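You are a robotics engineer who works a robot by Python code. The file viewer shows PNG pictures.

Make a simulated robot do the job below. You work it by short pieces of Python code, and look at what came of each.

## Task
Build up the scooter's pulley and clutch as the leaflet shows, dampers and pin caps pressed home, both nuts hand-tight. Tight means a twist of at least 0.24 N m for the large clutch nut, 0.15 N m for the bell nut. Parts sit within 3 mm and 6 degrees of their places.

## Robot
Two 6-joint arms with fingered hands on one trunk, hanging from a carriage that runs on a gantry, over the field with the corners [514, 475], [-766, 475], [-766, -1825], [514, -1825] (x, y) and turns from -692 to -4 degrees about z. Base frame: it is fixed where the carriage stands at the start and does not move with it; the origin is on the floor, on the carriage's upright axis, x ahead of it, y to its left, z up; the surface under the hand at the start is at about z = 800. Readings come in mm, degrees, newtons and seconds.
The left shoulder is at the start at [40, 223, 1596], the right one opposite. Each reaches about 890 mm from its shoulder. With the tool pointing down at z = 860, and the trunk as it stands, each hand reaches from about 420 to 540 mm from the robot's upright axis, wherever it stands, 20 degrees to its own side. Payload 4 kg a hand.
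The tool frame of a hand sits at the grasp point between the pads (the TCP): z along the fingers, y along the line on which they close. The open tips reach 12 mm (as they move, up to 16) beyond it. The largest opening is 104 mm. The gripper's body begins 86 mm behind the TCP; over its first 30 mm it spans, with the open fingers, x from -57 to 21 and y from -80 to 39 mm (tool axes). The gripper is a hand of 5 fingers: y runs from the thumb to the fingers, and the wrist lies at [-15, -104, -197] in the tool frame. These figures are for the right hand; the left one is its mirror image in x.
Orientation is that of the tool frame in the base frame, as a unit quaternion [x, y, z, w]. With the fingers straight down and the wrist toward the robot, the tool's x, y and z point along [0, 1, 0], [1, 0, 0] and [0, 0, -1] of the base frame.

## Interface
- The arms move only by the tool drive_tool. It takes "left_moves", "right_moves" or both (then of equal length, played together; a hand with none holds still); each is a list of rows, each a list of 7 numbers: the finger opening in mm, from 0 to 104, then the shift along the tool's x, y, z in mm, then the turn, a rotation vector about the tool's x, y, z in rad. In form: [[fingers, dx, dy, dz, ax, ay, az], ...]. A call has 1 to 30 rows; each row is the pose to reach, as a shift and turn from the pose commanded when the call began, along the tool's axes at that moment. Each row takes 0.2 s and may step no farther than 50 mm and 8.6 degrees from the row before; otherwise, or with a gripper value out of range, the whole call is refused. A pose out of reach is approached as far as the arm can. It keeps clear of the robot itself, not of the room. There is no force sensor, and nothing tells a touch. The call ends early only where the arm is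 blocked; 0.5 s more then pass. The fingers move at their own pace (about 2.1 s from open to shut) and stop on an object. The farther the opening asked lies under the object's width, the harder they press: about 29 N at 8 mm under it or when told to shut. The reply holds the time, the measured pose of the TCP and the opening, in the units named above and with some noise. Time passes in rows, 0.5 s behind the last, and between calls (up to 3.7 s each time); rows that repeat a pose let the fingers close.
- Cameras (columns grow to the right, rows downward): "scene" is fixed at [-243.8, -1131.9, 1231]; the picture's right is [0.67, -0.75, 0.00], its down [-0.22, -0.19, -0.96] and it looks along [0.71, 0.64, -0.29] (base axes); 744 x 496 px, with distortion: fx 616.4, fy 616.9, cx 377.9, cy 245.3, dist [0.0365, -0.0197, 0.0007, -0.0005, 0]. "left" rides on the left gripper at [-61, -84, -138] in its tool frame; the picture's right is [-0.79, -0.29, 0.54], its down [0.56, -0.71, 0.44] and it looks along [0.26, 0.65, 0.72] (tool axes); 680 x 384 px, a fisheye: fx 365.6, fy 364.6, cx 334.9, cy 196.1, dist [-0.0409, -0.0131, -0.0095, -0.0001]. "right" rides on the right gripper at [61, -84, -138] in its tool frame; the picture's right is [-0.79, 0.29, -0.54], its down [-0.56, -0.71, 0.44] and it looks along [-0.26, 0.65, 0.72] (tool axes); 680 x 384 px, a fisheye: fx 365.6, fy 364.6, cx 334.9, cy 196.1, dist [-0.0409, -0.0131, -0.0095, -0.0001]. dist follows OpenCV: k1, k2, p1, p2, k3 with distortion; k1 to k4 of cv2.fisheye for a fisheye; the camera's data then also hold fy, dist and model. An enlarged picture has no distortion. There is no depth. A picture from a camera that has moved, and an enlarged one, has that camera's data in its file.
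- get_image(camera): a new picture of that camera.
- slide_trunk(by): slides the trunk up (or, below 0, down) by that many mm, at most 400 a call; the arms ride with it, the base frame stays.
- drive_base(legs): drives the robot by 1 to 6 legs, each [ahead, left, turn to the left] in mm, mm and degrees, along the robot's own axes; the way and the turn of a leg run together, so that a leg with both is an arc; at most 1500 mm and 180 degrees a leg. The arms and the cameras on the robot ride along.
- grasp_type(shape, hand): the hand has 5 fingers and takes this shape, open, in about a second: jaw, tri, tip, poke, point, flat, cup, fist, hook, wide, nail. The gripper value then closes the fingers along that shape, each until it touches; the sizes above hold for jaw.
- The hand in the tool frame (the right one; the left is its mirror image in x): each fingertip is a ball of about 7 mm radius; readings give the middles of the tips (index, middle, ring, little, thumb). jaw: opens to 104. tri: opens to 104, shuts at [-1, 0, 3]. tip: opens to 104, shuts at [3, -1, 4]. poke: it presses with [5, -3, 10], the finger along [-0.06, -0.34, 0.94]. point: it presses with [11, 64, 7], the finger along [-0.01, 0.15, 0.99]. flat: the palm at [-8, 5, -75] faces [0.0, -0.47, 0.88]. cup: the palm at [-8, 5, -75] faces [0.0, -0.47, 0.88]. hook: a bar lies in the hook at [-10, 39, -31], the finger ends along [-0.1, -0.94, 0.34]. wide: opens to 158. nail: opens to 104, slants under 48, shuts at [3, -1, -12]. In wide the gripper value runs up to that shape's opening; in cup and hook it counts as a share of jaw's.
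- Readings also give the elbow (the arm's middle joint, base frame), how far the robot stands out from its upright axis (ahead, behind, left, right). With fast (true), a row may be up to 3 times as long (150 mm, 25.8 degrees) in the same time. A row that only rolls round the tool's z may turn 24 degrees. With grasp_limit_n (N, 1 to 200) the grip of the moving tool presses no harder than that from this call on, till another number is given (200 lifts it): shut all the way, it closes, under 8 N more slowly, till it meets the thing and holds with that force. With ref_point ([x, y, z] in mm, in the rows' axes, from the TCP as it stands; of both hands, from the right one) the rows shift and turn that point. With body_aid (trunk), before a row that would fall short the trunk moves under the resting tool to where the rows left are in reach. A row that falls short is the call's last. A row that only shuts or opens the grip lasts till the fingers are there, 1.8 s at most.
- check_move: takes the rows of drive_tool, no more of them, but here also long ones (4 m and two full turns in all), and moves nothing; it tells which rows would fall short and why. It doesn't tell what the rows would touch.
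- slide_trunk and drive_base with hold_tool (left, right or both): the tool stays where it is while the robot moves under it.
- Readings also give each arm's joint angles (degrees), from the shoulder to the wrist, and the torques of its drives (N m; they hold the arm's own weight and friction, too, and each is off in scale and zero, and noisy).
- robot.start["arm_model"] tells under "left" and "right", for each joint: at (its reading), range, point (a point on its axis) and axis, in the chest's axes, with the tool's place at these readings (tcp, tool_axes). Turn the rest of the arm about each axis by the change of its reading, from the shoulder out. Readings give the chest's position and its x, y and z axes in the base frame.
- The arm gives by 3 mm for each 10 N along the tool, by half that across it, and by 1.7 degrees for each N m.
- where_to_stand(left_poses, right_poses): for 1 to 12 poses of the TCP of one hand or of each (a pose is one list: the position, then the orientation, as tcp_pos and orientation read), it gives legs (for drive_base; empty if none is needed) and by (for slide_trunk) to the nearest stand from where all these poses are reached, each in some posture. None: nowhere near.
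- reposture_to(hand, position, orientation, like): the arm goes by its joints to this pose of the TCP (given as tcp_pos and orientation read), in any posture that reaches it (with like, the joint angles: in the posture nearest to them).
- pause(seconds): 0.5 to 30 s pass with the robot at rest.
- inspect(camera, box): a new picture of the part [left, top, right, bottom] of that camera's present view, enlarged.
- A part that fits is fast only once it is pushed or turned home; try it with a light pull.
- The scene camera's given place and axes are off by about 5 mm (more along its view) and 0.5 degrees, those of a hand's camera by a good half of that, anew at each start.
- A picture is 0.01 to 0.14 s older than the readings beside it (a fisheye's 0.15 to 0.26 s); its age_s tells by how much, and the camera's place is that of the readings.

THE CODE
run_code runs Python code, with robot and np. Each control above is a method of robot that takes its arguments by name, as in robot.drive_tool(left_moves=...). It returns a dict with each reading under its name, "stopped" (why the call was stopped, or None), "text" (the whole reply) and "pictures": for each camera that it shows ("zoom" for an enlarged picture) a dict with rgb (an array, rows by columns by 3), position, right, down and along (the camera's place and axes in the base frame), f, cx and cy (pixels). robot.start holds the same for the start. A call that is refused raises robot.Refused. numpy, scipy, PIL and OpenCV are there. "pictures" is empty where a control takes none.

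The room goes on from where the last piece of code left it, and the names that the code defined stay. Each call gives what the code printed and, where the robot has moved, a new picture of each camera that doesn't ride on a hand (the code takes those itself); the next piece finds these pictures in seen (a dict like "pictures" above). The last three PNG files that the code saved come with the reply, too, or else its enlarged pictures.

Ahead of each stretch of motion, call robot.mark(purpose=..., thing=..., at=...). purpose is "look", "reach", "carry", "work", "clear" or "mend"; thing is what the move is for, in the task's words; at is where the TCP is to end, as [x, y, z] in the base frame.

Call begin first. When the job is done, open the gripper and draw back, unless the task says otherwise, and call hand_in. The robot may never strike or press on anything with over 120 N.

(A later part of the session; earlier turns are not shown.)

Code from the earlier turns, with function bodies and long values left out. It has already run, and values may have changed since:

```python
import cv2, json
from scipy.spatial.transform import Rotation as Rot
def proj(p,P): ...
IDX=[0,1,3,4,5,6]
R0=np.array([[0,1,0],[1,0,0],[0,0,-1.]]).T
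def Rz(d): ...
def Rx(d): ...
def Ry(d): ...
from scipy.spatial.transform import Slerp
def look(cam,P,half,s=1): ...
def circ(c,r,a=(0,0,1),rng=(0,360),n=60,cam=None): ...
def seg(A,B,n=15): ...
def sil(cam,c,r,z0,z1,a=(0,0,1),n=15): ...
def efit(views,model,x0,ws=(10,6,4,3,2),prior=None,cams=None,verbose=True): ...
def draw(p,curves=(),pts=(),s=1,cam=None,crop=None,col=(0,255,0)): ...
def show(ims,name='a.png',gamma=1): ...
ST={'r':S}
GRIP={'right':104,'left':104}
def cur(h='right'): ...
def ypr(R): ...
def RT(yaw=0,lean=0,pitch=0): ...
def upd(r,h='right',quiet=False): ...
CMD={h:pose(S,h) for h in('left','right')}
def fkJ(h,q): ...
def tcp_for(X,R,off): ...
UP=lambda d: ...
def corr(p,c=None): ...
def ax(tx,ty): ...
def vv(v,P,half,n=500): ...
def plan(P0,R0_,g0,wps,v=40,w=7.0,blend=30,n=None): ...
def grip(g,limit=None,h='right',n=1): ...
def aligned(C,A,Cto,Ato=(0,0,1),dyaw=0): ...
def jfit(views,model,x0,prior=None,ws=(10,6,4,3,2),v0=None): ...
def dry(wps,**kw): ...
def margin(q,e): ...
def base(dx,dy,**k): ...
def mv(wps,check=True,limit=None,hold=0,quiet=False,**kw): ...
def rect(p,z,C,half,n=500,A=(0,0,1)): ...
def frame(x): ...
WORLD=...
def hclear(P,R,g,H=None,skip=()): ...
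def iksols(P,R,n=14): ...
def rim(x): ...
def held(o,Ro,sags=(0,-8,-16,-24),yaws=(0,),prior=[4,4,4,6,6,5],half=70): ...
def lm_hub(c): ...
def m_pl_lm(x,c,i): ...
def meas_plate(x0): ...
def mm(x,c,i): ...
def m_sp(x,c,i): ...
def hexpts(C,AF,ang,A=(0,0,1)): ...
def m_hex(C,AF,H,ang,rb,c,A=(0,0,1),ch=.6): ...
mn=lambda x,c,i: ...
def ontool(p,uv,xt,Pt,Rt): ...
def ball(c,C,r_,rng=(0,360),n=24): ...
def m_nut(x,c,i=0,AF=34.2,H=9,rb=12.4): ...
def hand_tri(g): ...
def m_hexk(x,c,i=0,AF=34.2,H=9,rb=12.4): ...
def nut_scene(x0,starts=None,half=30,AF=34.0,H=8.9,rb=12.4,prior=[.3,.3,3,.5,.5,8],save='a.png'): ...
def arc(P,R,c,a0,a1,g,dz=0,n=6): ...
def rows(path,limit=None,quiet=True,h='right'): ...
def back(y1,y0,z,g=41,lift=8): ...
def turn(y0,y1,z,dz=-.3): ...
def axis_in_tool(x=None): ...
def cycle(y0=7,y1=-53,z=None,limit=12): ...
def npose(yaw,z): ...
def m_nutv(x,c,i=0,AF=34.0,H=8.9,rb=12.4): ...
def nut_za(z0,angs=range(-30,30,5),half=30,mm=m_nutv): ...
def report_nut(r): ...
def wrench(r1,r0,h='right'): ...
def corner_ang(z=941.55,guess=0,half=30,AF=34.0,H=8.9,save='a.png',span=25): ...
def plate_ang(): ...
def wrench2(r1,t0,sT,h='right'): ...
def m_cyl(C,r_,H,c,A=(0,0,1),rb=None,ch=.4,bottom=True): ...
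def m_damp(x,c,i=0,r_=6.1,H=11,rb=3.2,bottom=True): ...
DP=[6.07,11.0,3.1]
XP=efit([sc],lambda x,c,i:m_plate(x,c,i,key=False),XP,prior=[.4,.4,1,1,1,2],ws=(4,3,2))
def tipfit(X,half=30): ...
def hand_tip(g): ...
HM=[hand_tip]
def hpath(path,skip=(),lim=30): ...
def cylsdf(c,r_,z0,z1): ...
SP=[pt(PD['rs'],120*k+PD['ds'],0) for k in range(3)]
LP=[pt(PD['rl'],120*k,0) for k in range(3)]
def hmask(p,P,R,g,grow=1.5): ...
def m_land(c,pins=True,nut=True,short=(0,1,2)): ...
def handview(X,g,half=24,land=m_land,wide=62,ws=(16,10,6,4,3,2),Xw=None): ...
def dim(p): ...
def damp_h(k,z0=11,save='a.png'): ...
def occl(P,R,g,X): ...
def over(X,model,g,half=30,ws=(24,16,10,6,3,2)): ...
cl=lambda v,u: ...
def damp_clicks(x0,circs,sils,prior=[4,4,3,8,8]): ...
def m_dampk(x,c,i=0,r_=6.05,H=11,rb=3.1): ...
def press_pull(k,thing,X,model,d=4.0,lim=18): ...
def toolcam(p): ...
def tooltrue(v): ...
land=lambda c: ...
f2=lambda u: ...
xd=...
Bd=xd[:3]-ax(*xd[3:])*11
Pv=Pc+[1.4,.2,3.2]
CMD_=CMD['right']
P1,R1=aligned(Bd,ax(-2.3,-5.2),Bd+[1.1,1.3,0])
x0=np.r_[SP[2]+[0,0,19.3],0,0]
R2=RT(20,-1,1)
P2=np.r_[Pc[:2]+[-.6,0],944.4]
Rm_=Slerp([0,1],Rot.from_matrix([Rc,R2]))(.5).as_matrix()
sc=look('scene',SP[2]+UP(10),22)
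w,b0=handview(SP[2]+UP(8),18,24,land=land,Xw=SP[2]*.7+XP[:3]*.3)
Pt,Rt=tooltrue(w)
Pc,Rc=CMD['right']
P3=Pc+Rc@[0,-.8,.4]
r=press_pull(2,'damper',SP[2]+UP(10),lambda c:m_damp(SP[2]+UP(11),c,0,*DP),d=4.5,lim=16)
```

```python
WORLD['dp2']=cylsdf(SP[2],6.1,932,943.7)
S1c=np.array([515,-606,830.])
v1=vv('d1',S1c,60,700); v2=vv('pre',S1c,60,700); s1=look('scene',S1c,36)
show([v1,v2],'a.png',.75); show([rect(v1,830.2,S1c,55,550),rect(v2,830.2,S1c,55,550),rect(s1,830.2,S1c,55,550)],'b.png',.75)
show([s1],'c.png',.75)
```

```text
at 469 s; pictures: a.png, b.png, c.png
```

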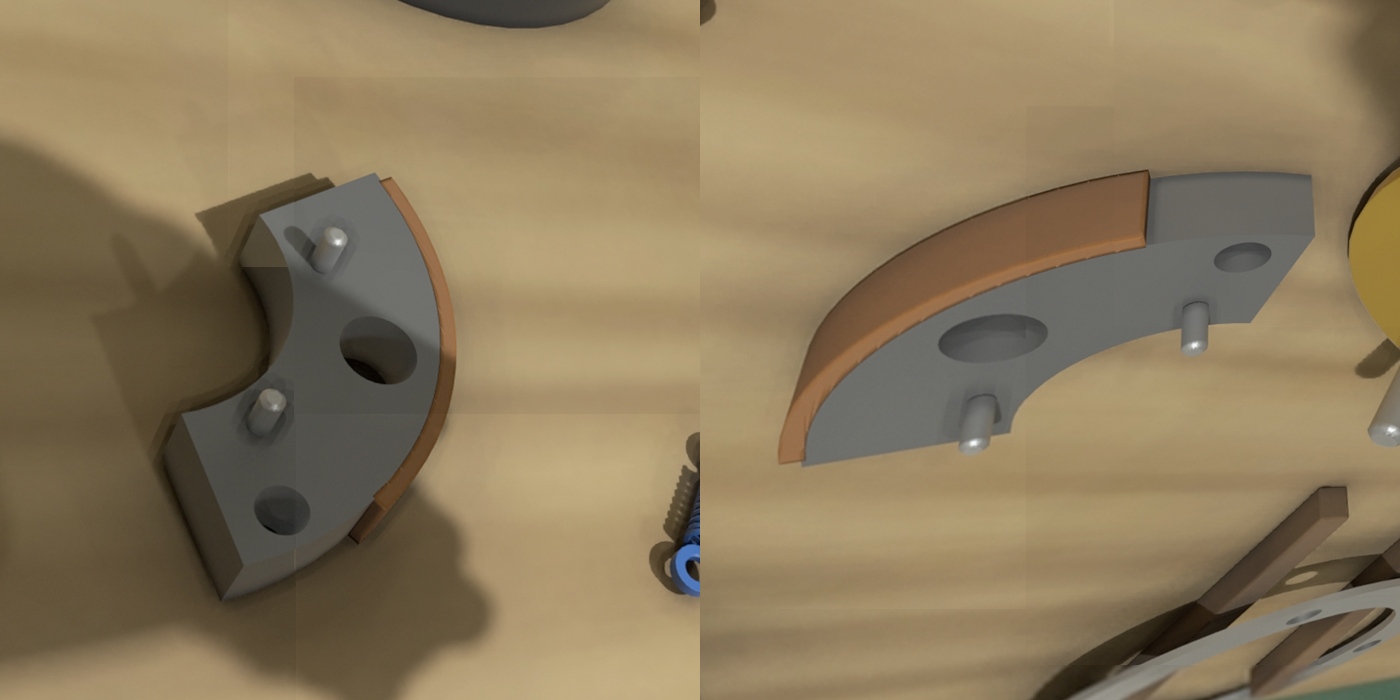

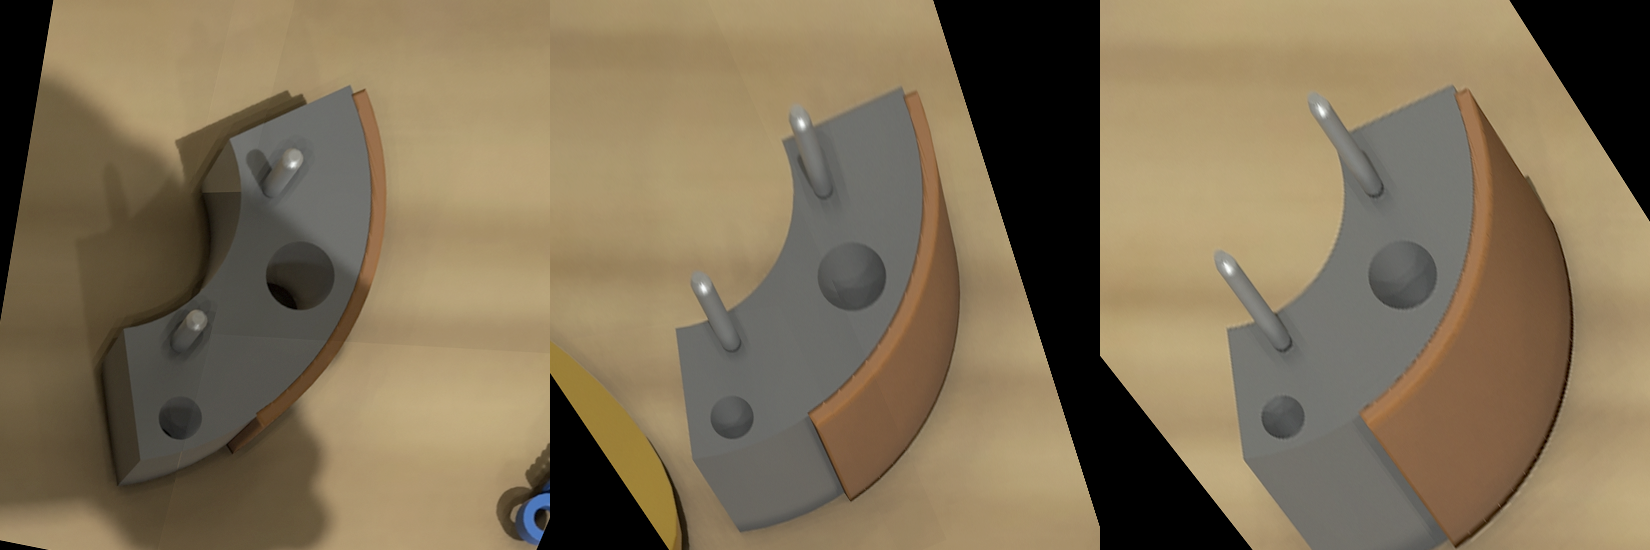

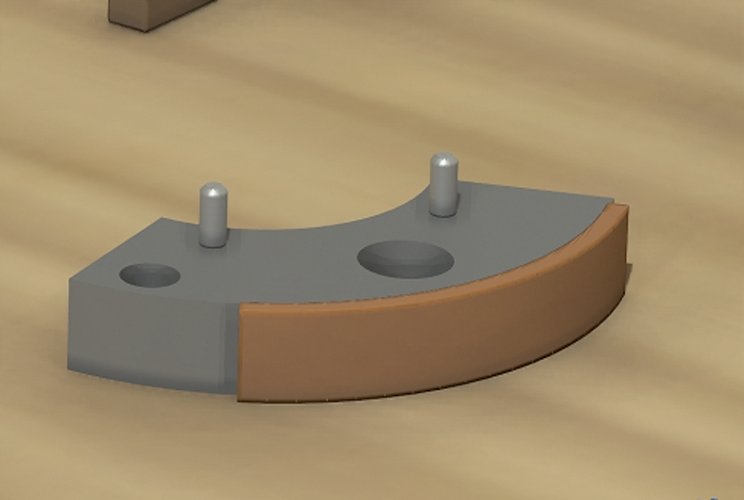

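```python
SD=dict(ri=27.,ro=53.,rl=56.,a0=-10.7,a1=95.6,l0=16.4,l1=94.5,rp=33.1,pa=8.3,pb=73.2,H=14.,hp=8.5,r1=4.4,r2=6.8)
def m_shoe(x,c,i=0,D=None,bottom=True):
    "x: centre of the arcs on the top face, tilts, angle of the pivot hole"
    D=D or SD; C,A,pt=frame(x); arc_=lambda r_,a,b,z=0,n=20:np.array([pt(r_,t,z) for t in np.linspace(a,b,n)]); eye=c['position']; o=[]
    def vis(P,n): return (eye-P)@n>0
    def runs(P,m):
        out=[];cur_=[]
        for p,k in zip(P,m):
            if k: cur_.append(p)
            elif cur_: out.append(np.array(cur_)); cur_=[]
        if cur_: out.append(np.array(cur_))
        return [q for q in out if len(q)>2]
    o+=[circ(pt(47.04,0),D['r1'],A,n=20),circ(pt(42.03,48.98),D['r2'],A,n=28),arc_(D['ri'],D['a0']+3,D['a1']-3),arc_(D['ro'],D['a0']+2,D['l1']-2,0,34)]
    o+=[seg(pt(D['ri']+1,a),pt(D['ro']-1,a),12) for a in(D['a0'],D['a1'])]
    for a in(D['pa'],D['pb']): o+=sil(c,pt(D['rp'],a),2,1,D['hp']-1.5,A,n=5)
    if bottom:
        if 'vis' not in c or c['vis'][0]!=tuple(np.round(x[5:6]/15)): pass
        ref=D.get('ref',x); Cr,Ar,ptr=frame(ref)
        for r_,a,b,sg,z in((D['rl'],D['l0']+1,D['l1']-1,1,-D['H']+.7),(D['ro'],D['a0']+1,D['l0']-3,1,-D['H']),(D['ri'],D['a0']+3,D['a1']-3,-1,-D['H'])):
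            ts=np.linspace(a,b,int((b-a)/4)+2); m=[(eye-ptr(r_,t))@(ptr(1,t)-Cr)*sg>.25*np.linalg.norm((eye-Cr)[:2]) for t in ts]
            o+=runs([pt(r_,t,z) for t in ts],m)
    return o
def fit_shoe(views,x0,prior=[5,5,1,1,1,4],ws=(12,8,5,3,2),joint=False):
    D=dict(SD,ref=np.array(x0,float)); f=lambda x,c,i:m_shoe(x,c,i,D)
    return (jfit(views,f,x0,prior=prior,ws=ws) if joint else efit(views,f,x0,prior=prior,ws=ws))
x1=np.r_[515+(275-195)/5,-606+(275-108.3)/5,830.1,0,0,198.2]
x1=fit_shoe([s1,v2],x1,prior=[3,3,2,.1,.1,3])
keys=['ri','ro','rl','a0','a1','rp','pa','pb','H','r1','r2']
y=efit([s1,v2],lambda y,c,i:m_shoe(np.r_[y[:3],0,0,y[3]],c,i,dict(SD,ref=x1,**dict(zip(keys,y[4:])))),np.r_[x1[:3],x1[5],[SD[k] for k in keys]],ws=(4,3,2))
SD.update(dict(zip(keys,map(float,y[4:])))); x1=np.r_[y[:3],0,0,y[3]]; print(SD)
show([draw(v,m_shoe(x1,corr(v))) for v in(s1,v2)],'a.png',.75)
s2=look('scene',[440,-815,826],40); s3=look('scene',[545,-857,826],40); show([s2,s3],'b.png',.75)
show([rect(s2,x1[2],[440,-815],55,550),rect(s3,x1[2],[545,-857],55,550)],'c.png',.75)
```

```text
fit [ 531.19 -572.58  830.11   -0.05    0.03  198.23] ['79% in, med 0.68', '82% in, med 0.45']
fit [ 531.28 -572.51  830.04  198.36   27.04   52.9    55.85  -10.99   95.84   32.88    8.09   74.84   14.27    4.31    6.85] ['94% in, med 0.38', '89% in, med 0.32']
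{'ri': 27.04362473118194, 'ro': 52.89990262569989, 'rl': 55.8491094580624, 'a0': -10.98602996668445, 'a1': 95.83804401338344, 'l0': 16.4, 'l1': 94.5, 'rp': 32.87500845302037, 'pa': 8.089062618034466, 'pb': 74.83753590409758, 'H': 14.26950768702014, 'hp': 8.5, 'r1': 4.309109463422817, 'r2': 6.850177332874915}
at 469 s; pictures: a.png, b.png, c.png
```

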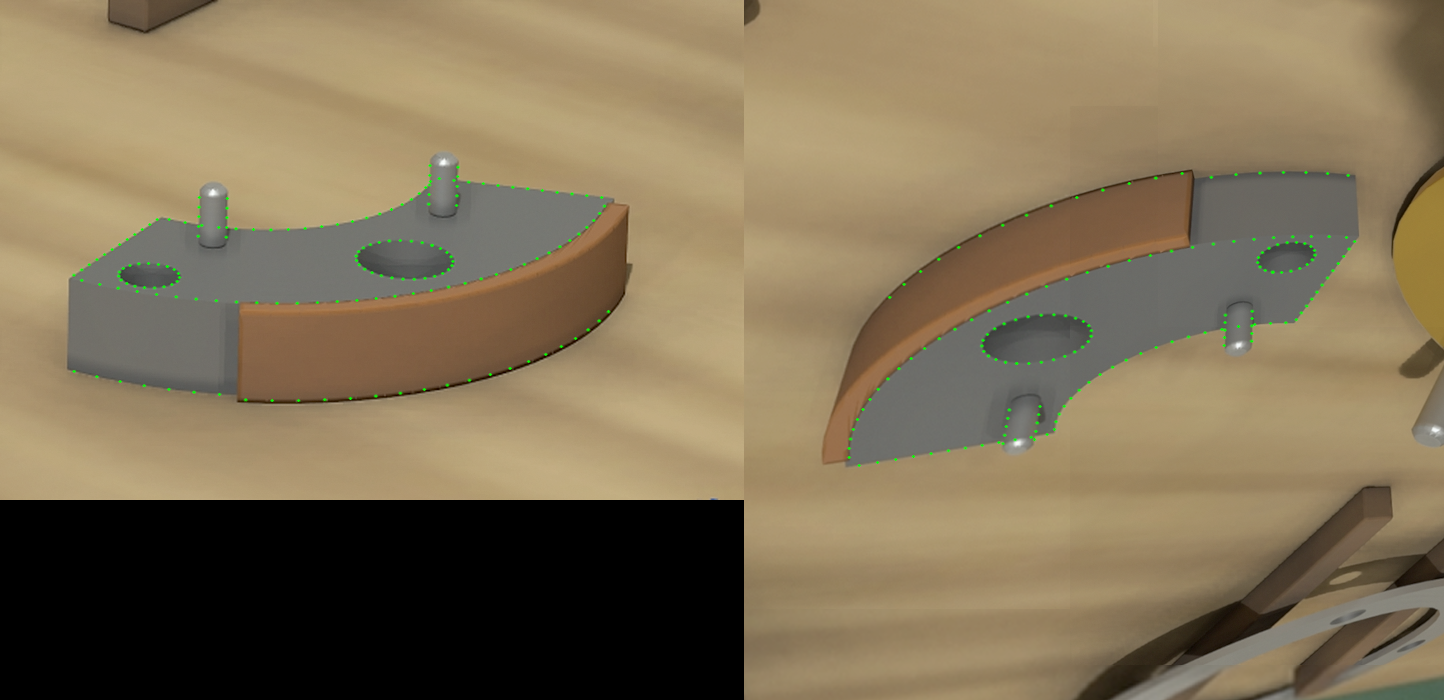

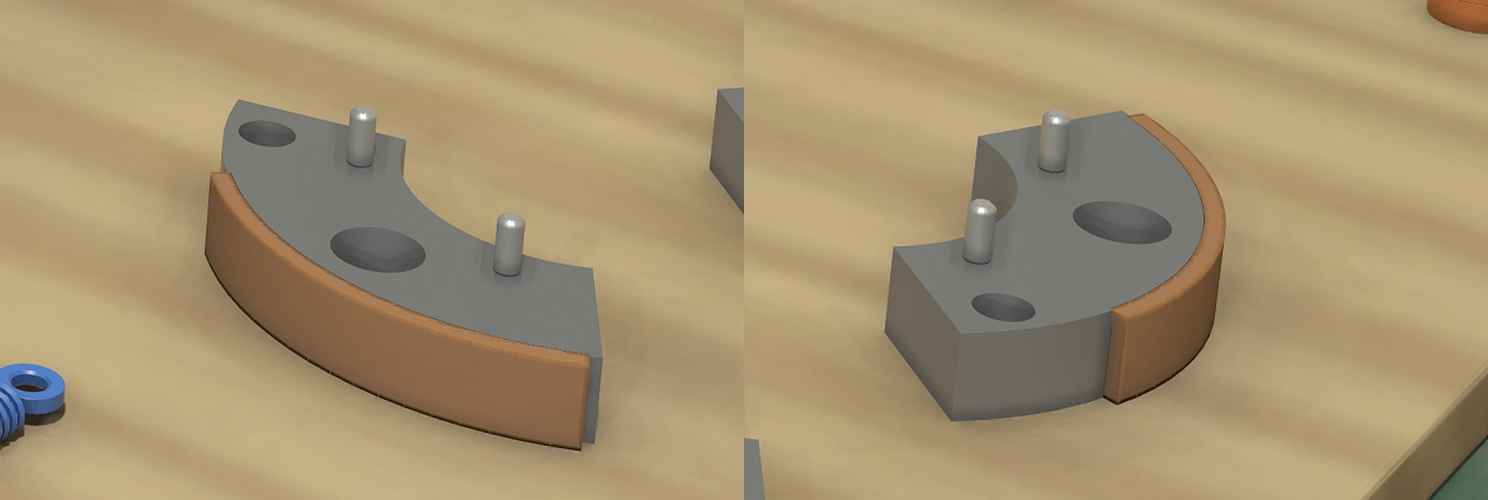

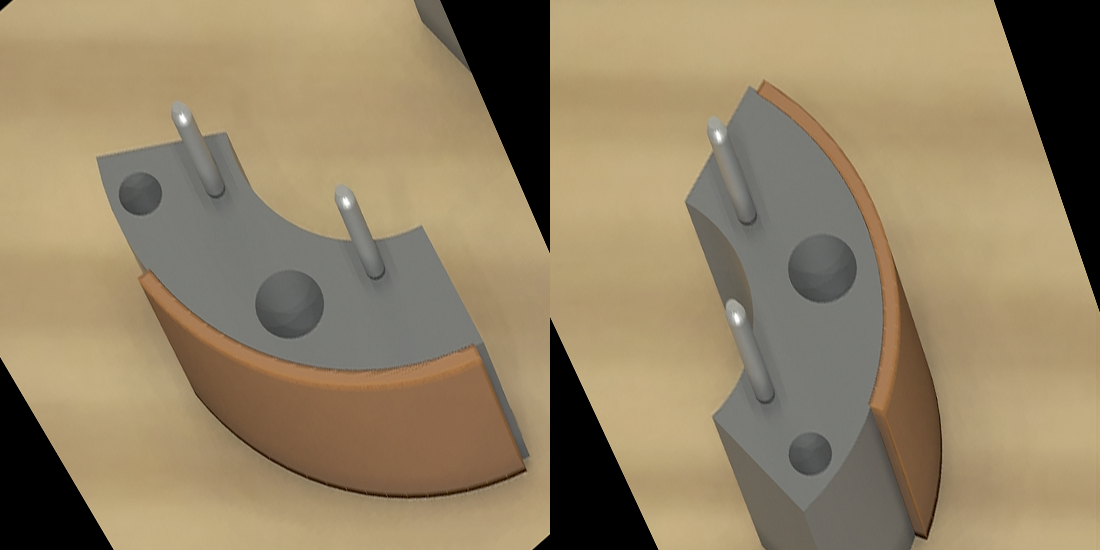

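```python
def shoe_from(p,b,z):
    p=np.array(p,float);b=np.array(b,float); v=np.array([42.03*np.cos(np.radians(48.98))-47.04,42.03*np.sin(np.radians(48.98))]); th=np.degrees(np.arctan2(*(b-p)[::-1])-np.arctan2(v[1],v[0]))
    return np.r_[p-47.04*np.array([np.cos(np.radians(th)),np.sin(np.radians(th))]),z,0,0,th%360]
SHOE=[x1,fit_shoe([s2],shoe_from((456.4,-788),(434.2,-817.9),830.05),prior=[3,3,.05,.05,.05,3]),fit_shoe([s3],shoe_from((509.4,-854),(546.4,-856.4),830.05),prior=[3,3,.05,.05,.05,3])]
# centre of mass of the shoe
rr,tt=np.meshgrid(np.arange(27.25,56,.5),np.arange(-10.75,96,.5)); X_,Y_=rr*np.cos(np.radians(tt)),rr*np.sin(np.radians(tt))
wt=rr*np.where(rr<53,1,np.where((tt>16.4)&(tt<94.5),.3,0))*(np.hypot(X_-47,Y_)>4.3)*(np.hypot(X_-27.6,Y_-31.7)>6.85); cm=np.array([(wt*X_).sum(),(wt*Y_).sum()])/wt.sum(); print(np.hypot(*cm),np.degrees(np.arctan2(cm[1],cm[0])))
def hand_tip2(g):
    "finer model: joint housings as short cylinders"
    h=g/2; s=np.radians(np.interp(g,[0,22,104],[45,39,20])); s2=np.radians(np.interp(g,[0,22,44,104],[27,23,19,0]))
    it=np.array([6.8,h+7,1.5]); idp=it+[1,18*np.sin(s),-18*np.cos(s)]; ip=np.array([10,g/3+32,-39]); tt_=np.array([0,-h-7.3,.7]); ti=tt_+[0,-21*np.sin(s2),-21*np.cos(s2)]; tm=np.array([1,-33-g/6,-53])
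    S_=[]
    def cap(p,q,r1,r2,n=5):
        for t in np.linspace(0,1,n): S_.append((*(np.array(p)*(1-t)+np.array(q)*t),r1*(1-t)+r2*t))
    def hous(p,r_,hw):
        for x_ in(-hw+1,0,hw-1):
            for a in np.radians(np.arange(0,360,30)): S_.append((p[0]+x_,p[1]+(r_-1)*np.cos(a),p[2]+(r_-1)*np.sin(a),1))
    cap(it,idp,7.1,7.1); hous(idp,7.4,7.6); cap(idp+(ip-idp)*.25,ip,8,9); cap(ip,(10,25,-80),10,13)
    cap(tt_,ti,7.6,7.8); hous(ti,8.2,8.3); cap(ti+(tm-ti)*.25,tm,9,10); cap(tm,(5,-42,-85),13,20)
    S_+=[(*(it+[0,4,6.5]),1.8),(*(tt_+[0,-5,7]),1.8)]
    for c in([((-10,-4,-52),7.5),((-10,5,-35),8.5),((-10,32,-41),10),((-10,25,-80),13)],[((-26,-5,-58),7.5),((-28,2,-43),9),((-30,28,-45),10),((-30,22,-85),13)],[((-42,-8,-64),7.5),((-44,-6,-47),8.5),((-46,15,-46),9.5),((-47,18,-90),12)]):
        for (p,r1),(q,r2) in zip(c[:-1],c[1:]): cap(p,q,r1,r2,3)
    S_+=[(x_,y_,z_,17) for x_ in(5,-20,-42) for y_,z_ in((-5,-105),(-25,-115))]+[(-15,-104,-197,50),(-15,-85,-170,42),(-15,-55,-130,40),(61,-84,-138,22),(38,-88,-150,15)]
    return np.array(S_,float)
RCM,ACM=np.hypot(*cm),np.degrees(np.arctan2(cm[1],cm[0]))
def shoe_grasp(x,inside,db,lean,pitch=0,zc=-3.5):
    "pinch line through the centre of mass, turned by db from the radial; returns P,R and the width"
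    C,A,pt=frame(x); G=pt(RCM,ACM,zc); d=pt(1,ACM+db)-C; e=pt(RCM,ACM)-C; b=e@d; q=e@e-b*b
    ci=G+d*(-b+np.sqrt(20**2-q)); co=G+d*(-b+np.sqrt(63**2-q)); w=np.linalg.norm(co-ci)-14.3
    yaw=x[5]+ACM+db+(0 if inside=='t' else 180); sk=np.degrees(np.arctan2(6.8,w+14.3))
    R=Rz(yaw)@Ry(pitch)@Rx(lean)@Rz(-sk)@Ry(-np.degrees(np.arctan2(.8,w+14.3)))@R0
    return (ci+co)/2-R@[3.4,-.15,1.1],R,w
print(RCM,ACM)
XS=[np.r_[XP[:2],XP[2]+14.1,0,0,XP[5]+120*k] for k in range(3)]
for ins in 'ti':
  for db in(-18,-12,-6,0,6,12,18):
    row=[]
    for le in(-50,-40,-30,-20,0,20,30):
        x=XS[1].copy(); x[2]+=6; P,R,w_=shoe_grasp(x,ins,db,le); H=hand_tip2(w_); c=hclear(P,R,0,H=H); P2,R2,_=shoe_grasp(SHOE[0],ins,db,le); cb=hclear(P2,R2,0,H=H[H[:,2]<-10])['board']
        row.append('%5.1f/%4.1f/%4.1f'%(c['spindle'],c['cnut'],cb))
    print(ins,'%3d'%db,round(w_,1),' '.join(row))
```

```text
fit [ 473.86 -831.66  830.05   -0.     -0.    112.07] ['87% in, med 0.25']
fit [ 536.13 -815.67  830.05   -0.01    0.    234.87] ['83% in, med 0.27']
35.6895401132763 44.18542512468789
35.6895401132763 44.18542512468789
t -18 31.0   5.1/ 0.0/10.9   5.6/-0.1/13.3   6.0/-0.7/14.9   3.8/-1.1/16.1  -1.2/-1.3/17.3  -8.0/-0.6/16.7  -8.4/ 0.0/15.7
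t -12 29.7   5.8/ 0.0/10.8   5.7/-0.1/13.2   3.6/-0.7/14.8   1.4/-1.1/16.0  -4.0/-1.3/17.2  -6.9/-0.6/16.7  -5.4/ 0.0/15.6
t  -6 28.9   5.0/ 0.0/10.8   3.2/-0.1/13.2   1.1/-0.7/14.8  -1.2/-1.1/16.0  -4.5/-1.3/17.2  -5.0/-0.6/16.7  -2.4/ 0.0/15.6
t   0 28.7   2.4/ 0.0/10.8   0.4/-0.1/13.2  -1.6/-0.7/14.8  -3.2/-1.1/16.0  -5.5/-1.3/17.2  -2.7/-0.6/16.7  -1.2/ 0.0/15.5
t   6 28.9  -0.8/ 0.0/10.8  -2.4/-0.1/13.2  -3.7/-0.7/14.8  -3.5/-1.1/16.0  -5.8/-1.3/17.2  -1.6/-0.6/16.7   0.2/ 0.0/15.6
t  12 29.7  -3.9/ 0.0/10.8  -4.8/-0.1/13.2  -4.2/-0.7/14.8  -6.2/-1.1/16.0  -5.1/-1.3/17.2  -0.4/-0.6/16.7   1.9/ 0.0/15.6
t  18 31.0  -6.6/ 0.0/10.9  -5.9/-0.1/13.3  -7.4/-0.7/14.9  -8.7/-1.1/16.1  -4.2/-1.3/17.3   1.5/-0.6/16.7   4.5/ 0.0/15.7
i -18 31.0  -7.7/ 0.5/10.9  -9.6/ 0.5/13.3 -11.4/ 0.5/14.9 -11.5/-0.0/16.1  -3.6/-0.6/17.3   1.9/-0.4/16.7   3.7/-0.1/15.7
i -12 29.7  -4.9/ 0.5/10.8  -5.9/ 0.5/13.2  -7.9/ 0.5/14.8 -10.3/-0.0/16.0  -6.6/-0.6/17.2  -0.8/-0.4/16.7   0.8/-0.1/15.6
i  -6 28.9  -2.9/ 0.5/10.8  -3.7/ 0.5/13.2  -4.8/ 0.5/14.8  -7.4/-0.0/16.0  -8.3/-0.6/17.2  -3.6/-0.4/16.7  -1.7/-0.1/15.6
i   0 28.7  -1.2/ 0.5/10.8  -2.4/ 0.5/13.2  -3.4/ 0.5/14.8  -4.4/-0.0/16.0  -9.3/-0.6/17.2  -5.5/-0.4/16.7  -4.4/-0.1/15.5
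i   6 28.9   1.5/ 0.5/10.8  -0.5/ 0.5/13.2  -2.2/ 0.5/14.8  -3.6/-0.0/16.0  -8.4/-0.6/17.2  -7.3/-0.4/16.7  -5.6/-0.1/15.6
i  12 29.7   3.9/ 0.5/10.8   2.2/ 0.5/13.2   0.0/ 0.5/14.8  -2.1/-0.0/16.0  -6.5/-0.6/17.2 -10.4/-0.4/16.7  -7.8/-0.1/15.6
i  18 31.0   5.7/ 0.5/10.9   4.7/ 0.5/13.3   2.8/ 0.5/14.9   0.7/-0.0/16.1  -3.9/-0.6/17.3 -11.5/-0.4/16.7 -11.6/-0.1/15.7
at 469 s; pictures: none, as the robot has not moved
```

```python
opts=[('t',-15,-30),('t',18,30),('i',15,-42),('i',-18,30)]
def bestq(P,R,ch):
    qs=[q for q in iksols(P-np.array(ch,float),R,8) if q[5]<0]
    if not qs: return -99,None
    m=[margin(q,0) for q in qs]; return int(max(m)),qs[int(np.argmax(m))]
for o_ in opts:
    print(o_)
    for k in range(3):
        x=XS[k].copy(); x[2]+=6; P,R,w_=shoe_grasp(x,*o_); print('  seat',k,ypr(R).round(),[(bestq(P,R,ch)[0]) for ch in([-25,-125,1472],[60,-125,1472],[-25,-40,1472],[60,-40,1472],[60,-125,1560])],end='')
        P,R,w_=shoe_grasp(SHOE[k],*o_); print('   | shoe',k,ypr(R).round(),[(bestq(P,R,[bx,by,1472])[0]) for bx,by in([(-25,-125),(60,-125),(60,-220)] if k==0 else [(-25,-400),(60,-400),(60,-480),(140,-480)])])
```

```text
('t', -15, -30)
  seat 0 [175. -30.  -5.] [-99, -99, -99, -99, -99]   | shoe 0 [-139.  -30.   -5.] [-99, -99, -99]
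  seat 1 [-65. -30.  -5.] [15, 13, 24, 24, 15]   | shoe 1 [134. -30.  -5.] [-99, -99, 7, 13]
  seat 2 [ 55. -30.  -5.] [31, 24, 33, 23, 25]   | shoe 2 [-103.  -30.   -5.] [-99, -99, -99, -99]
('t', 18, 30)
  seat 0 [-153.   30.    3.] [8, 8, 10, 9, -99]   | shoe 0 [-107.   30.    3.] [3, 29, 23]
  seat 1 [-33.  30.   3.] [37, 31, 31, 21, 20]   | shoe 1 [166.  30.   3.] [-99, -99, -99, 9]
  seat 2 [87. 30.  3.] [4, -99, -99, -99, 11]   | shoe 2 [-71.  30.   3.] [6, 16, 21, 21]
('i', 15, -42)
  seat 0 [ 27. -42.  -7.] [16, 8, 14, 6, 0]   | shoe 0 [ 72. -42.  -7.] [-99, 15, 30]
  seat 1 [147. -42.  -7.] [-99, 3, -99, -99, -99]   | shoe 1 [-15. -42.  -7.] [26, 27, 18, 18]
  seat 2 [-93. -42.  -7.] [-99, -99, -2, -99, 4]   | shoe 2 [108. -42.  -7.] [-99, -99, -99, 6]
('i', -18, 30)
  seat 0 [-9. 30.  3.] [36, 25, 29, 11, 23]   | shoe 0 [37. 30.  3.] [-99, -99, -99]
  seat 1 [111.  30.   3.] [-99, -99, -99, -99, -99]   | shoe 1 [-50.  30.   3.] [12, 9, 12, 5]
  seat 2 [-129.   30.    3.] [5, 1, 15, 13, 5]   | shoe 2 [73. 30.  3.] [-99, -99, -99, -99]
at 469 s; pictures: none, as the robot has not moved
```

```python
def hand_tri2(g):
    h=g/2; s=np.radians(np.interp(g,[0,34,44,104],[58,50,46,25])); s2=np.radians(np.interp(g,[0,22,34,44,104],[28,25,23.5,19,0])); S_=[]
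    def cap(p,q,r1,r2,n=5):
        for t in np.linspace(0,1,n): S_.append((*(np.array(p)*(1-t)+np.array(q)*t),r1*(1-t)+r2*t))
    def hous(p,r_,hw):
        for x_ in(-hw+1,0,hw-1):
            for a in np.radians(np.arange(0,360,30)): S_.append((p[0]+x_,p[1]+(r_-1)*np.cos(a),p[2]+(r_-1)*np.sin(a),1))
    for x0,x1_,yp in((7.2,10,35),(-10,-10,37.5)):
        it=np.array([x0,h+7,1.5]); idp=it+[(x1_-x0)*.3,18*np.sin(s),-18*np.cos(s)]; ip=np.array([x1_,g/3+yp,-38])
        cap(it,idp,7.1,7.1); hous(idp,7.4,7.6); cap(idp+(ip-idp)*.25,ip,8,9); cap(ip,(x1_,25,-80),10,13); S_.append((*(it+[0,2,6.8]),1.8))
    tt_=np.array([0,-h-7.3,.7]); ti=tt_+[0,-21*np.sin(s2),-21*np.cos(s2)]; tm=np.array([1,-35-g/6,-54])
    cap(tt_,ti,7.6,7.8); hous(ti,8.2,8.3); cap(ti+(tm-ti)*.25,tm,9,10); cap(tm,(5,-42,-85),13,20); S_.append((*(tt_+[0,-5,7]),1.8))
    for c in([((-26,-5,-58),7.5),((-28,2,-43),9),((-30,28,-45),10),((-30,22,-85),13)],[((-42,-8,-64),7.5),((-44,-6,-47),8.5),((-46,15,-46),9.5),((-47,18,-90),12)]):
        for (p,r1),(q,r2) in zip(c[:-1],c[1:]): cap(p,q,r1,r2,3)
    S_+=[(x_,y_,z_,17) for x_ in(5,-20,-42) for y_,z_ in((-5,-105),(-25,-115))]+[(-15,-104,-197,50),(-15,-85,-170,42),(-15,-55,-130,40),(61,-84,-138,22),(38,-88,-150,15)]
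    return np.array(S_,float)
HM[0]=hand_tri2
def shoe_tri(x,inside,zc=-2.2,pitch=0):
    C,A,pt=frame(x); R=RT(x[5]+ACM+(0 if inside=='t' else 180),0,pitch); return tcp_for(pt(41.3 if inside=='t' else 42,ACM,zc),R,[-1,0,0]),R
def swung(k,psi,h):
    "shoe pose at seat k, swung outward by psi about its pin, underside h above the plate"
    c=LP[k]+Rz(-psi)@(np.r_[XP[:2],LP[k][2]]-LP[k]); return np.r_[c[:2],XP[2]+h+14.1,0,0,XP[5]+120*k-psi]
for k,ins in((1,'t'),(2,'t'),(0,'i')):
    for psi in((8,10,12,14,16) if ins=='t' else (18,22,26,30)):
        P,R=shoe_tri(swung(k,psi,11),ins); print(k,ins,psi,ypr(R).round(),hpath([(P,R,28.5)],skip=('spring','plate'),lim=10),[(bestq(P,R,ch)[0]) for ch in([-25,-125,1472],[60,-125,1472],[60,-60,1472])])
for k,ins in((0,'t'),(2,'t'),(1,'i')):
    P,R=shoe_tri(SHOE[k],ins); print(k,P,ypr(R).round(),[(bestq(P,R,[bx,by,1472])[0]) for bx,by in([(-25,-125),(60,-125),(100,-125),(60,-220)] if k==0 else [(-25,-320),(-25,-400),(60,-320),(60,-400),(100,-400)])])
```

```text
1 t 8 [-51.   0.   0.] {'thread': 5.7, 'spindle': 0.0, 'cnut': 4.4, 'dp1': 8.2} [21, 21, 34]
1 t 10 [-53.   0.   0.] {'thread': 6.6, 'spindle': 1.4, 'cnut': 4.6, 'dp1': 7.3} [21, 21, 33]
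1 t 12 [-55.   0.   0.] {'thread': 7.6, 'spindle': 2.7, 'cnut': 5.0, 'dp1': 6.5} [21, 21, 33]
1 t 14 [-57.   0.   0.] {'thread': 8.7, 'spindle': 4.1, 'cnut': 5.6, 'dp1': 5.8} [21, 20, 33]
1 t 16 [-59.   0.   0.] {'thread': 9.8, 'spindle': 5.3, 'cnut': 6.4, 'dp1': 5.1} [21, 20, 33]
2 t 8 [69.  0.  0.] {'thread': 5.8, 'spindle': 0.2, 'cnut': 4.4, 'dp2': 8.2} [27, 31, 37]
2 t 10 [67.  0.  0.] {'thread': 6.7, 'spindle': 1.5, 'cnut': 4.6, 'dp2': 7.3} [28, 32, 36]
2 t 12 [65.  0.  0.] {'thread': 7.7, 'spindle': 2.9, 'cnut': 5.0, 'dp2': 6.5} [29, 31, 36]
2 t 14 [63.  0.  0.] {'thread': 8.8, 'spindle': 4.1, 'cnut': 5.7, 'dp2': 5.8} [30, 31, 35]
2 t 16 [61.  0.  0.] {'thread': 10.0, 'spindle': 5.3, 'cnut': 6.5, 'dp2': 5.1} [31, 30, 35]
0 i 18 [-1.  0.  0.] {'spindle': -3.1, 'cnut': 8.0, 'dp0': 4.2} [29, 20, 24]
0 i 22 [-5.  0.  0.] {'spindle': -1.4, 'cnut': 9.6, 'dp0': 3.5} [29, 20, 24]
0 i 26 [-9.  0.  0.] {'spindle': 0.8, 'dp0': 2.4} [29, 20, 24]
0 i 30 [-13.   0.   0.] {'spindle': 3.3, 'dp0': 1.9} [28, 20, 23]
0 [ 513.13 -609.62  827.84] [-117.    0.    0.] [-99, 1, 26, 18]
2 [ 543.62 -856.3   827.85] [-81.   0.   0.] [-99, -99, 12, 26, 31]
1 [ 435.81 -813.84  827.85] [-24.   0.   0.] [22, 26, 21, 26, 24]
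at 469 s; pictures: none, as the robot has not moved
```

```python
P,R=shoe_tri(swung(0,13,11),'t'); print(P,ypr(R))
for cz in(1472,1550,1620):
    for by in(-125,-50,30,110,190):
        o=[]
        for bx in(0,80,160,240,320):
            m,q=bestq(P,R,[bx,by,cz]); o.append('%4d %-34s'%(m,'' if q is None else q[IDX].round().astype(int).tolist()))
        print(cz,by,*o)
```

```text
[ 370.23 -447.82  955.51] [-175.67    0.      0.  ]
1472 -125  -99                                     -99                                     -99                                     -99                                     -99                                   
1472 -50  -99                                     -99                                     -99                                     -99                                       0 [-47, 33, 129, 33, -114, -162]    
1472 30  -99                                     -99                                     -99                                       4 [-35, 49, 117, 50, -110, -163]        6 [-59, 65, 124, 56, -86, -152]     
1472 110  -99                                     -99                                     -99                                     -99                                     -99                                   
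1472 190  -99                                       2 [14, 39, 58, 23, -113, 154]           4 [-9, 50, 79, 43, -110, 167]         -99                                     -99                                   
1550 -125  -99                                     -99                                     -99                                     -99                                     -99                                   
1550 -50    0 [20, 10, 57, 3, -114, 170]          -99                                     -99                                     -99                                     -99                                   
1550 30    7 [25, 17, 45, 6, -108, 163]            0 [6, 21, 71, 14, -115, 168]          -99                                     -99                                     -99                                   
1550 110  -99                                       7 [12, 28, 56, 16, -107, 160]           4 [-6, 34, 76, 28, -108, 167]         -99                                     -99                                   
1550 190  -99                                     -99                                      14 [3, 38, 56, 27, -100, 156]          -99                                     -99                                   
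1620 -125  -99                                     -99                                     -99                                     -99                                     -99                                   
1620 -50    2 [32, 8, 23, 0, -92, 169]              1 [9, 10, 59, 4, -105, 171]           -99                                     -99                                     -99                                   
1620 30  -99                                       7 [14, 17, 47, 8, -99, 164]             3 [-3, 20, 68, 15, -102, 168]         -99                                     -99                                   
1620 110  -99                                     -99                                      11 [3, 27, 52, 18, -95, 160]             6 [-13, 31, 68, 26, -94, 165]           2 [-28, 34, 77, 31, -88, 169]       
1620 190  -99                                     -99                                     -99                                      19 [-2, 35, 46, 26, -85, 153]           14 [-19, 39, 59, 35, -82, 158]
at 469 s; pictures: none, as the robot has not moved
```

```python
def shoe_tri(x,inside,zc=-2.2,pitch=0,ga=None,dy=0,lean=0):
    ga=ACM if ga is None else ga
    C,A,pt=frame(x); R=RT(x[5]+ga+dy+(0 if inside=='t' else 180),lean,pitch); return tcp_for(pt(41.3 if inside=='t' else 42,ga,zc),R,[-1,0,0]),R
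for psi in(18,21):
  for ga in(36,44,50,56):
    o=[]
    for pit,le,dy in((0,0,0),(-4,0,0),(-4,-6,0),(-4,6,0),(-4,0,-8),(-4,0,8),(-4,-6,8),(-4,6,-8)):
        P,R=shoe_tri(swung(0,psi,11),'i',zc=-1.2,pitch=pit,ga=ga,lean=le,dy=dy); o.append(hclear(P,R,0,H=hand_tri2(28.5))['spindle'])
    print(psi,ga,np.round(o,1))
```

```text
18 36 [-4.1 -2.1 -2.9 -0.9 -0.5 -0.8 -0.3  0.9]
18 44 [-2.7 -0.7 -1.2  0.2  0.2  1.1  1.7  1.9]
18 50 [-1.6  0.3  0.   1.   0.8  2.4  3.1  2.5]
18 56 [-0.8  1.4  1.2  1.9  1.4  3.8  3.9  2.9]
21 36 [-2.5 -0.7 -1.8  0.8  1.5 -0.2 -0.2  2.9]
21 44 [-1.2  0.8 -0.1  1.9  2.3  1.8  2.1  3.9]
21 50 [-0.4  1.8  1.2  2.8  2.9  3.3  3.7  4.7]
21 56 [0.5 2.9 2.5 3.6 3.4 4.7 5.3 5.1]
at 469 s; pictures: none, as the robot has not moved
```

```python
def shoe_sdf(x):
    C,A,pt=frame(x); u=pt(1,0)-C; v=pt(1,90)-C
    def f(X):
        d=X-C; h=d@A; a=np.degrees(np.arctan2(d@v,d@u)); r_=np.hypot(d@u,d@v); da=np.radians(np.maximum(abs((a-42.4+180)%360-180)-53.4,0))
        rr=r_*np.cos(np.minimum(da,1.57)); o=np.sqrt(np.maximum(abs(rr-41.5)-14.5,0)**2+(r_*np.sin(np.minimum(da,1.57)))**2+np.maximum(abs(h+7)-7,0)**2)
        for t in(SD['pa'],SD['pb']):
            e=X-pt(SD['rp'],t); o=np.minimum(o,np.hypot(np.maximum(np.hypot(e@u,e@v)-2,0),np.maximum(abs(h-4.3)-4.3,0)))
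        return o
    return f
for k in range(3): WORLD['shoe%d'%(k+1)]=shoe_sdf(SHOE[k])
Pc,Rc=CMD['right']; Pg,Rg=shoe_tri(SHOE[0],'t')
robot.mark(purpose='clear',thing='damper',at=[float(v) for v in Pc+UP(55)])
r=rows([(Pc+UP(-1.5),Rc,19)],limit=7)
r=mv([(Pc+UP(18),Rc,19,10),(Pc+[3,3,58],Rc,19,25)],blend=5)
robot.mark(purpose='reach',thing='shoe',at=[float(v) for v in Pg])
r=base(122,-3)
HM[0]=hand_tip2
wps=[([535,-500,960],RT(-50),30),(Pg+UP(50),Rg,40)]
path=dry(wps,blend=30); hp=hpath(path); print(hp); assert min(hp.values(),default=30)>8
r=mv(wps,blend=30)
r=upd(robot.grasp_type(shape='tri',hand='right')); GRIP['right']=104; HM[0]=hand_tri2
wps=[(Pg+UP(36),Rg,56,4),(Pg+UP(20),Rg,44,5)]
print(hpath(plan(*CMD['right'],104,wps)))
r=mv(wps,hold=3); print(r['right_fingertips'])
def over_shoe(x,g=44):
    C,A,pt=frame(x); X=pt(38,44,3); sc=look('scene',X,42); b0=look('right',X,55); b0['vp']=np.zeros(6); b0['mask']=hmask(b0,*cur(),g,.5)
    D=dict(SD,ref=x); jfit([b0],lambda _,c,i:m_shoe(x,c,i,D),[0.],ws=(20,14,8,5,3,2)); Pt,Rt=tooltrue(b0); print('true-cmd',Pt-CMD['right'][0])
    TT=np.array(ST['r']['right_fingertips'])[[0,1,4]]@Rt.T+Pt
    show([draw(sc,m_shoe(x,corr(sc)),TT),draw(dim(b0),m_shoe(x,corr(b0)))],'a.png',.75); return Pt,Rt
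Pt,Rt=over_shoe(SHOE[0])
```

```text
t=471.4  [ 428.3 -390.7 1004.1] ypr [19.78 -1.2   1.11] | -cmd [ 0.46 -0.55 -0.41] [-0.23  0.04 -0.22] w 18.0 q [ -2   6   0 114  16 -77 -17] cz 1470.5
base [ -24.  -123.5   -0.4] -> [  96.3 -123.9   -0.3]
t=472.9  [ 549.3 -394.8 1005.3] ypr [19.78 -1.2   1.11] | -cmd [0. 0. 0.] [-0.12  0.02 -0.11] w 18.0 q [ -2   6   0 114  16 -77 -17] cz 1471.7
22 rows; ik err 0.0 q [ -6.   4.  57. -30. -89. -14.] [ 16.  12. 114.  14. -68. 116.] step 7.0 {}
every row is in reach
{}
t=477.9  [ 513.3 -608.6  877.5] ypr [-117.43   -0.36    0.03] | -cmd [ 0.17  1.02 -0.34] [0.19 0.31 0.02] w 37.8 q [ 16  11   0  57 -23 -89 116] cz 1471.7
t=478.8  [ 513.3 -608.5  877.4] ypr [-117.43   -0.36    0.03] | -cmd [ 0.17  1.12 -0.44] [0.19 0.31 0.02] w 92.9 q [ 16  11   0  57 -23 -89 116] cz 1471.7
{'board': 21.6, 'shoe1': 14.7}
t=481.5  [ 512.3 -609.2  846.8] ypr [-117.43   -0.36    0.03] | -cmd [-0.83  0.42 -1.04] [0.19 0.31 0.02] w 44.2 q [ 18  11   0  48 -24 -83 119] cz 1471.7
[[8.1, 28.9, 3.6], [-9.6, 28.7, 4.6], [-26.5, -7.3, -54.9], [-41.3, -10.4, -62.6], [0.1, -30.2, 2.5]]
fit [ 0.   -0.    0.    0.    0.57  0.43  1.31] ['57% in, med 0.31']
true-cmd [-0.83  2.07 -0.63]
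at 482 s; pictures: scene, a.png
```

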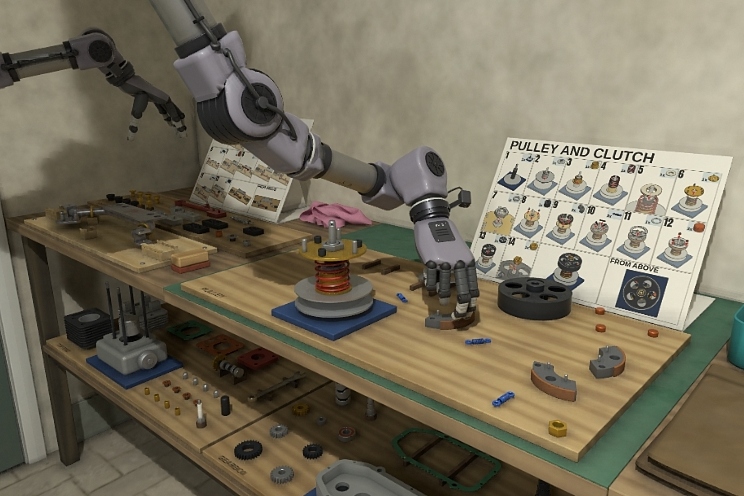

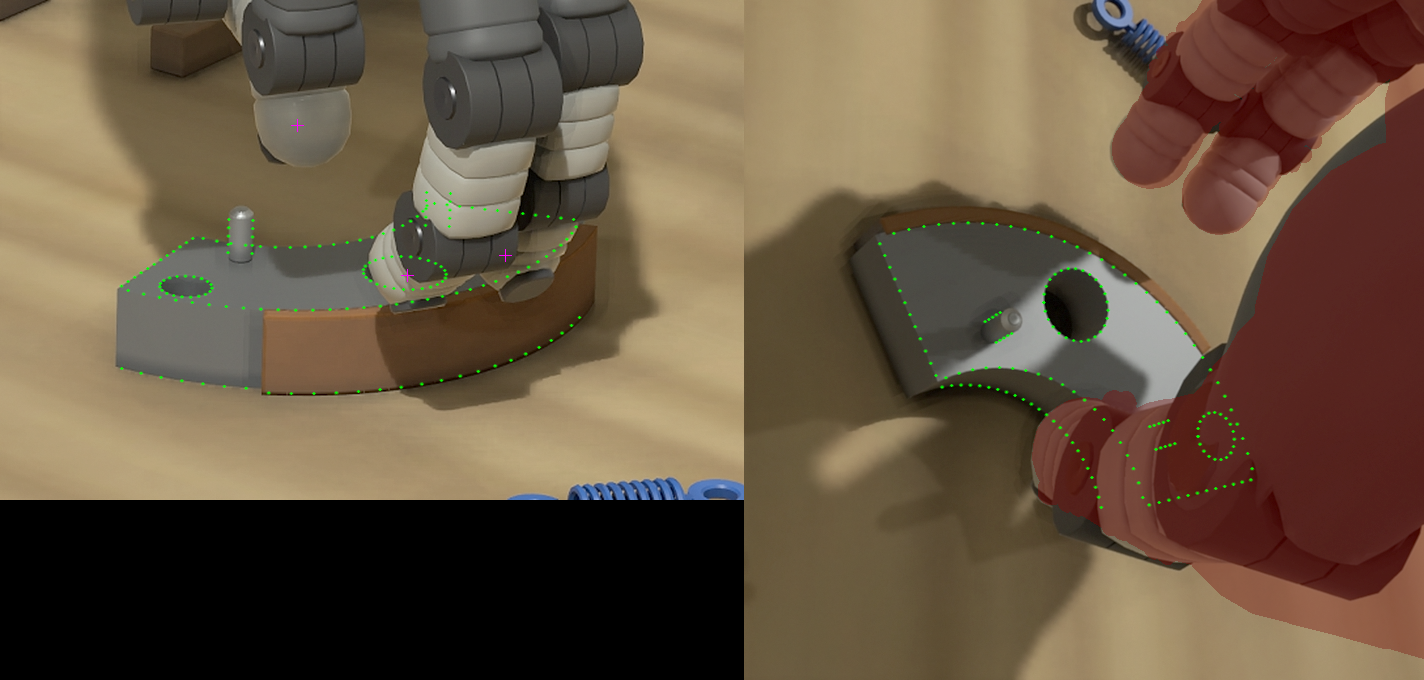

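```python
Pd=Pg+[.83,-2.07,-.1]
r=mv([(Pd+UP(6),Rg,42,7),(Pd,Rg,40,3.5)],blend=1)
r=grip(0,limit=16,n=3)
robot.mark(purpose='carry',thing='shoe',at=[float(v) for v in shoe_tri(swung(1,13,11),'t')[0]])
r=mv([(Pd+UP(18),Rg,0,7)],hold=1); print(r['right_fingertips'])
def shoe_held(x0,g=28,land=None,prior=[4,4,4,5,5,5],ws=(14,10,6,3,2),save='a.png',smask=True):
    C,A,pt=frame(x0); X=pt(38,40,-2); sc=look('scene',X,42)
    if land is None: b0=look('right',X,55); b0['vp']=np.zeros(6)
    else:
        w,b0=handview(X,g,55,land=land,wide=75,Xw=X*.5+XP[:3]*.5); show(draw(dim(w),land(corr(w))),'c.png',.75)
    Pt,Rt=tooltrue(b0); b0['mask']=hmask(b0,Pt-Rt@[.3,-1.9,-.3],Rt,g,.5); D=dict(SD,ref=x0); f=lambda x,c,i:m_shoe(x,c,i,D)
    if smask:
        c=corr(sc); H=HM[0](g); H=H[H[:,2]>-100]; Y=H[:,:3]@Rt.T+Pt; m=np.zeros(sc['rgb'].shape[:2],np.uint8); dX=np.linalg.norm(X-c['position'])
        for y_,r_ in zip(Y,H[:,3]):
            if np.linalg.norm(y_-c['position'])<dX+5: cv2.fillConvexPoly(m,proj(c,ball(c,y_,r_+.8)).astype(np.int32),1)
        sc['mask']=m>0
    x=(jfit if land is None else efit)([sc,b0],f,x0,prior=prior,ws=ws)
    show([draw(dim(v),f(x,corr(v),0)) for v in(sc,b0)],save,.75); return x,sc,b0
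xs,sc,b0=shoe_held(SHOE[0]+[0,0,17.5,0,0,0]); print(xs-SHOE[0])
```

```text
t=483.0  [ 513.2 -611.4  825.5] ypr [-117.43   -0.36    0.03] | -cmd [-0.76  0.29 -2.24] [0.19 0.31 0.02] w 40.4 q [ 21  10   0  39 -25 -77 121] cz 1471.7
t=484.9  [ 513.1 -611.1  825.2] ypr [-117.43   -0.36    0.03] | -cmd [-0.86  0.59 -2.54] [0.19 0.31 0.02] w 24.3 q [ 21  10   0  39 -25 -77 121] cz 1471.7
   tips [[8.1, 18.5, 4.1], [-10.7, 18.8, 2.6]] [-0.4, -20.2, 2.9]
t=486.2  [ 512.4 -610.4  844.8] ypr [-117.43   -0.36    0.03] | -cmd [-1.56  1.29 -0.94] [0.19 0.31 0.02] w 24.2 q [ 19  11   0  46 -24 -82 119] cz 1471.7
[[8.1, 18.5, 4.1], [-10.7, 18.8, 2.6], [-27.1, -4.0, -65.0], [-42.8, -6.6, -70.9], [-0.4, -20.2, 2.9]]
fit [ 531.12 -573.33  847.82    0.49    0.38  197.76   -0.      0.     -0.      0.12    0.33    0.35] ['45% in, med 0.15', '45% in, med 0.22']
[-0.16 -0.82 17.78  0.49  0.38 -0.6 ]
at 486 s; pictures: scene, a.png
```

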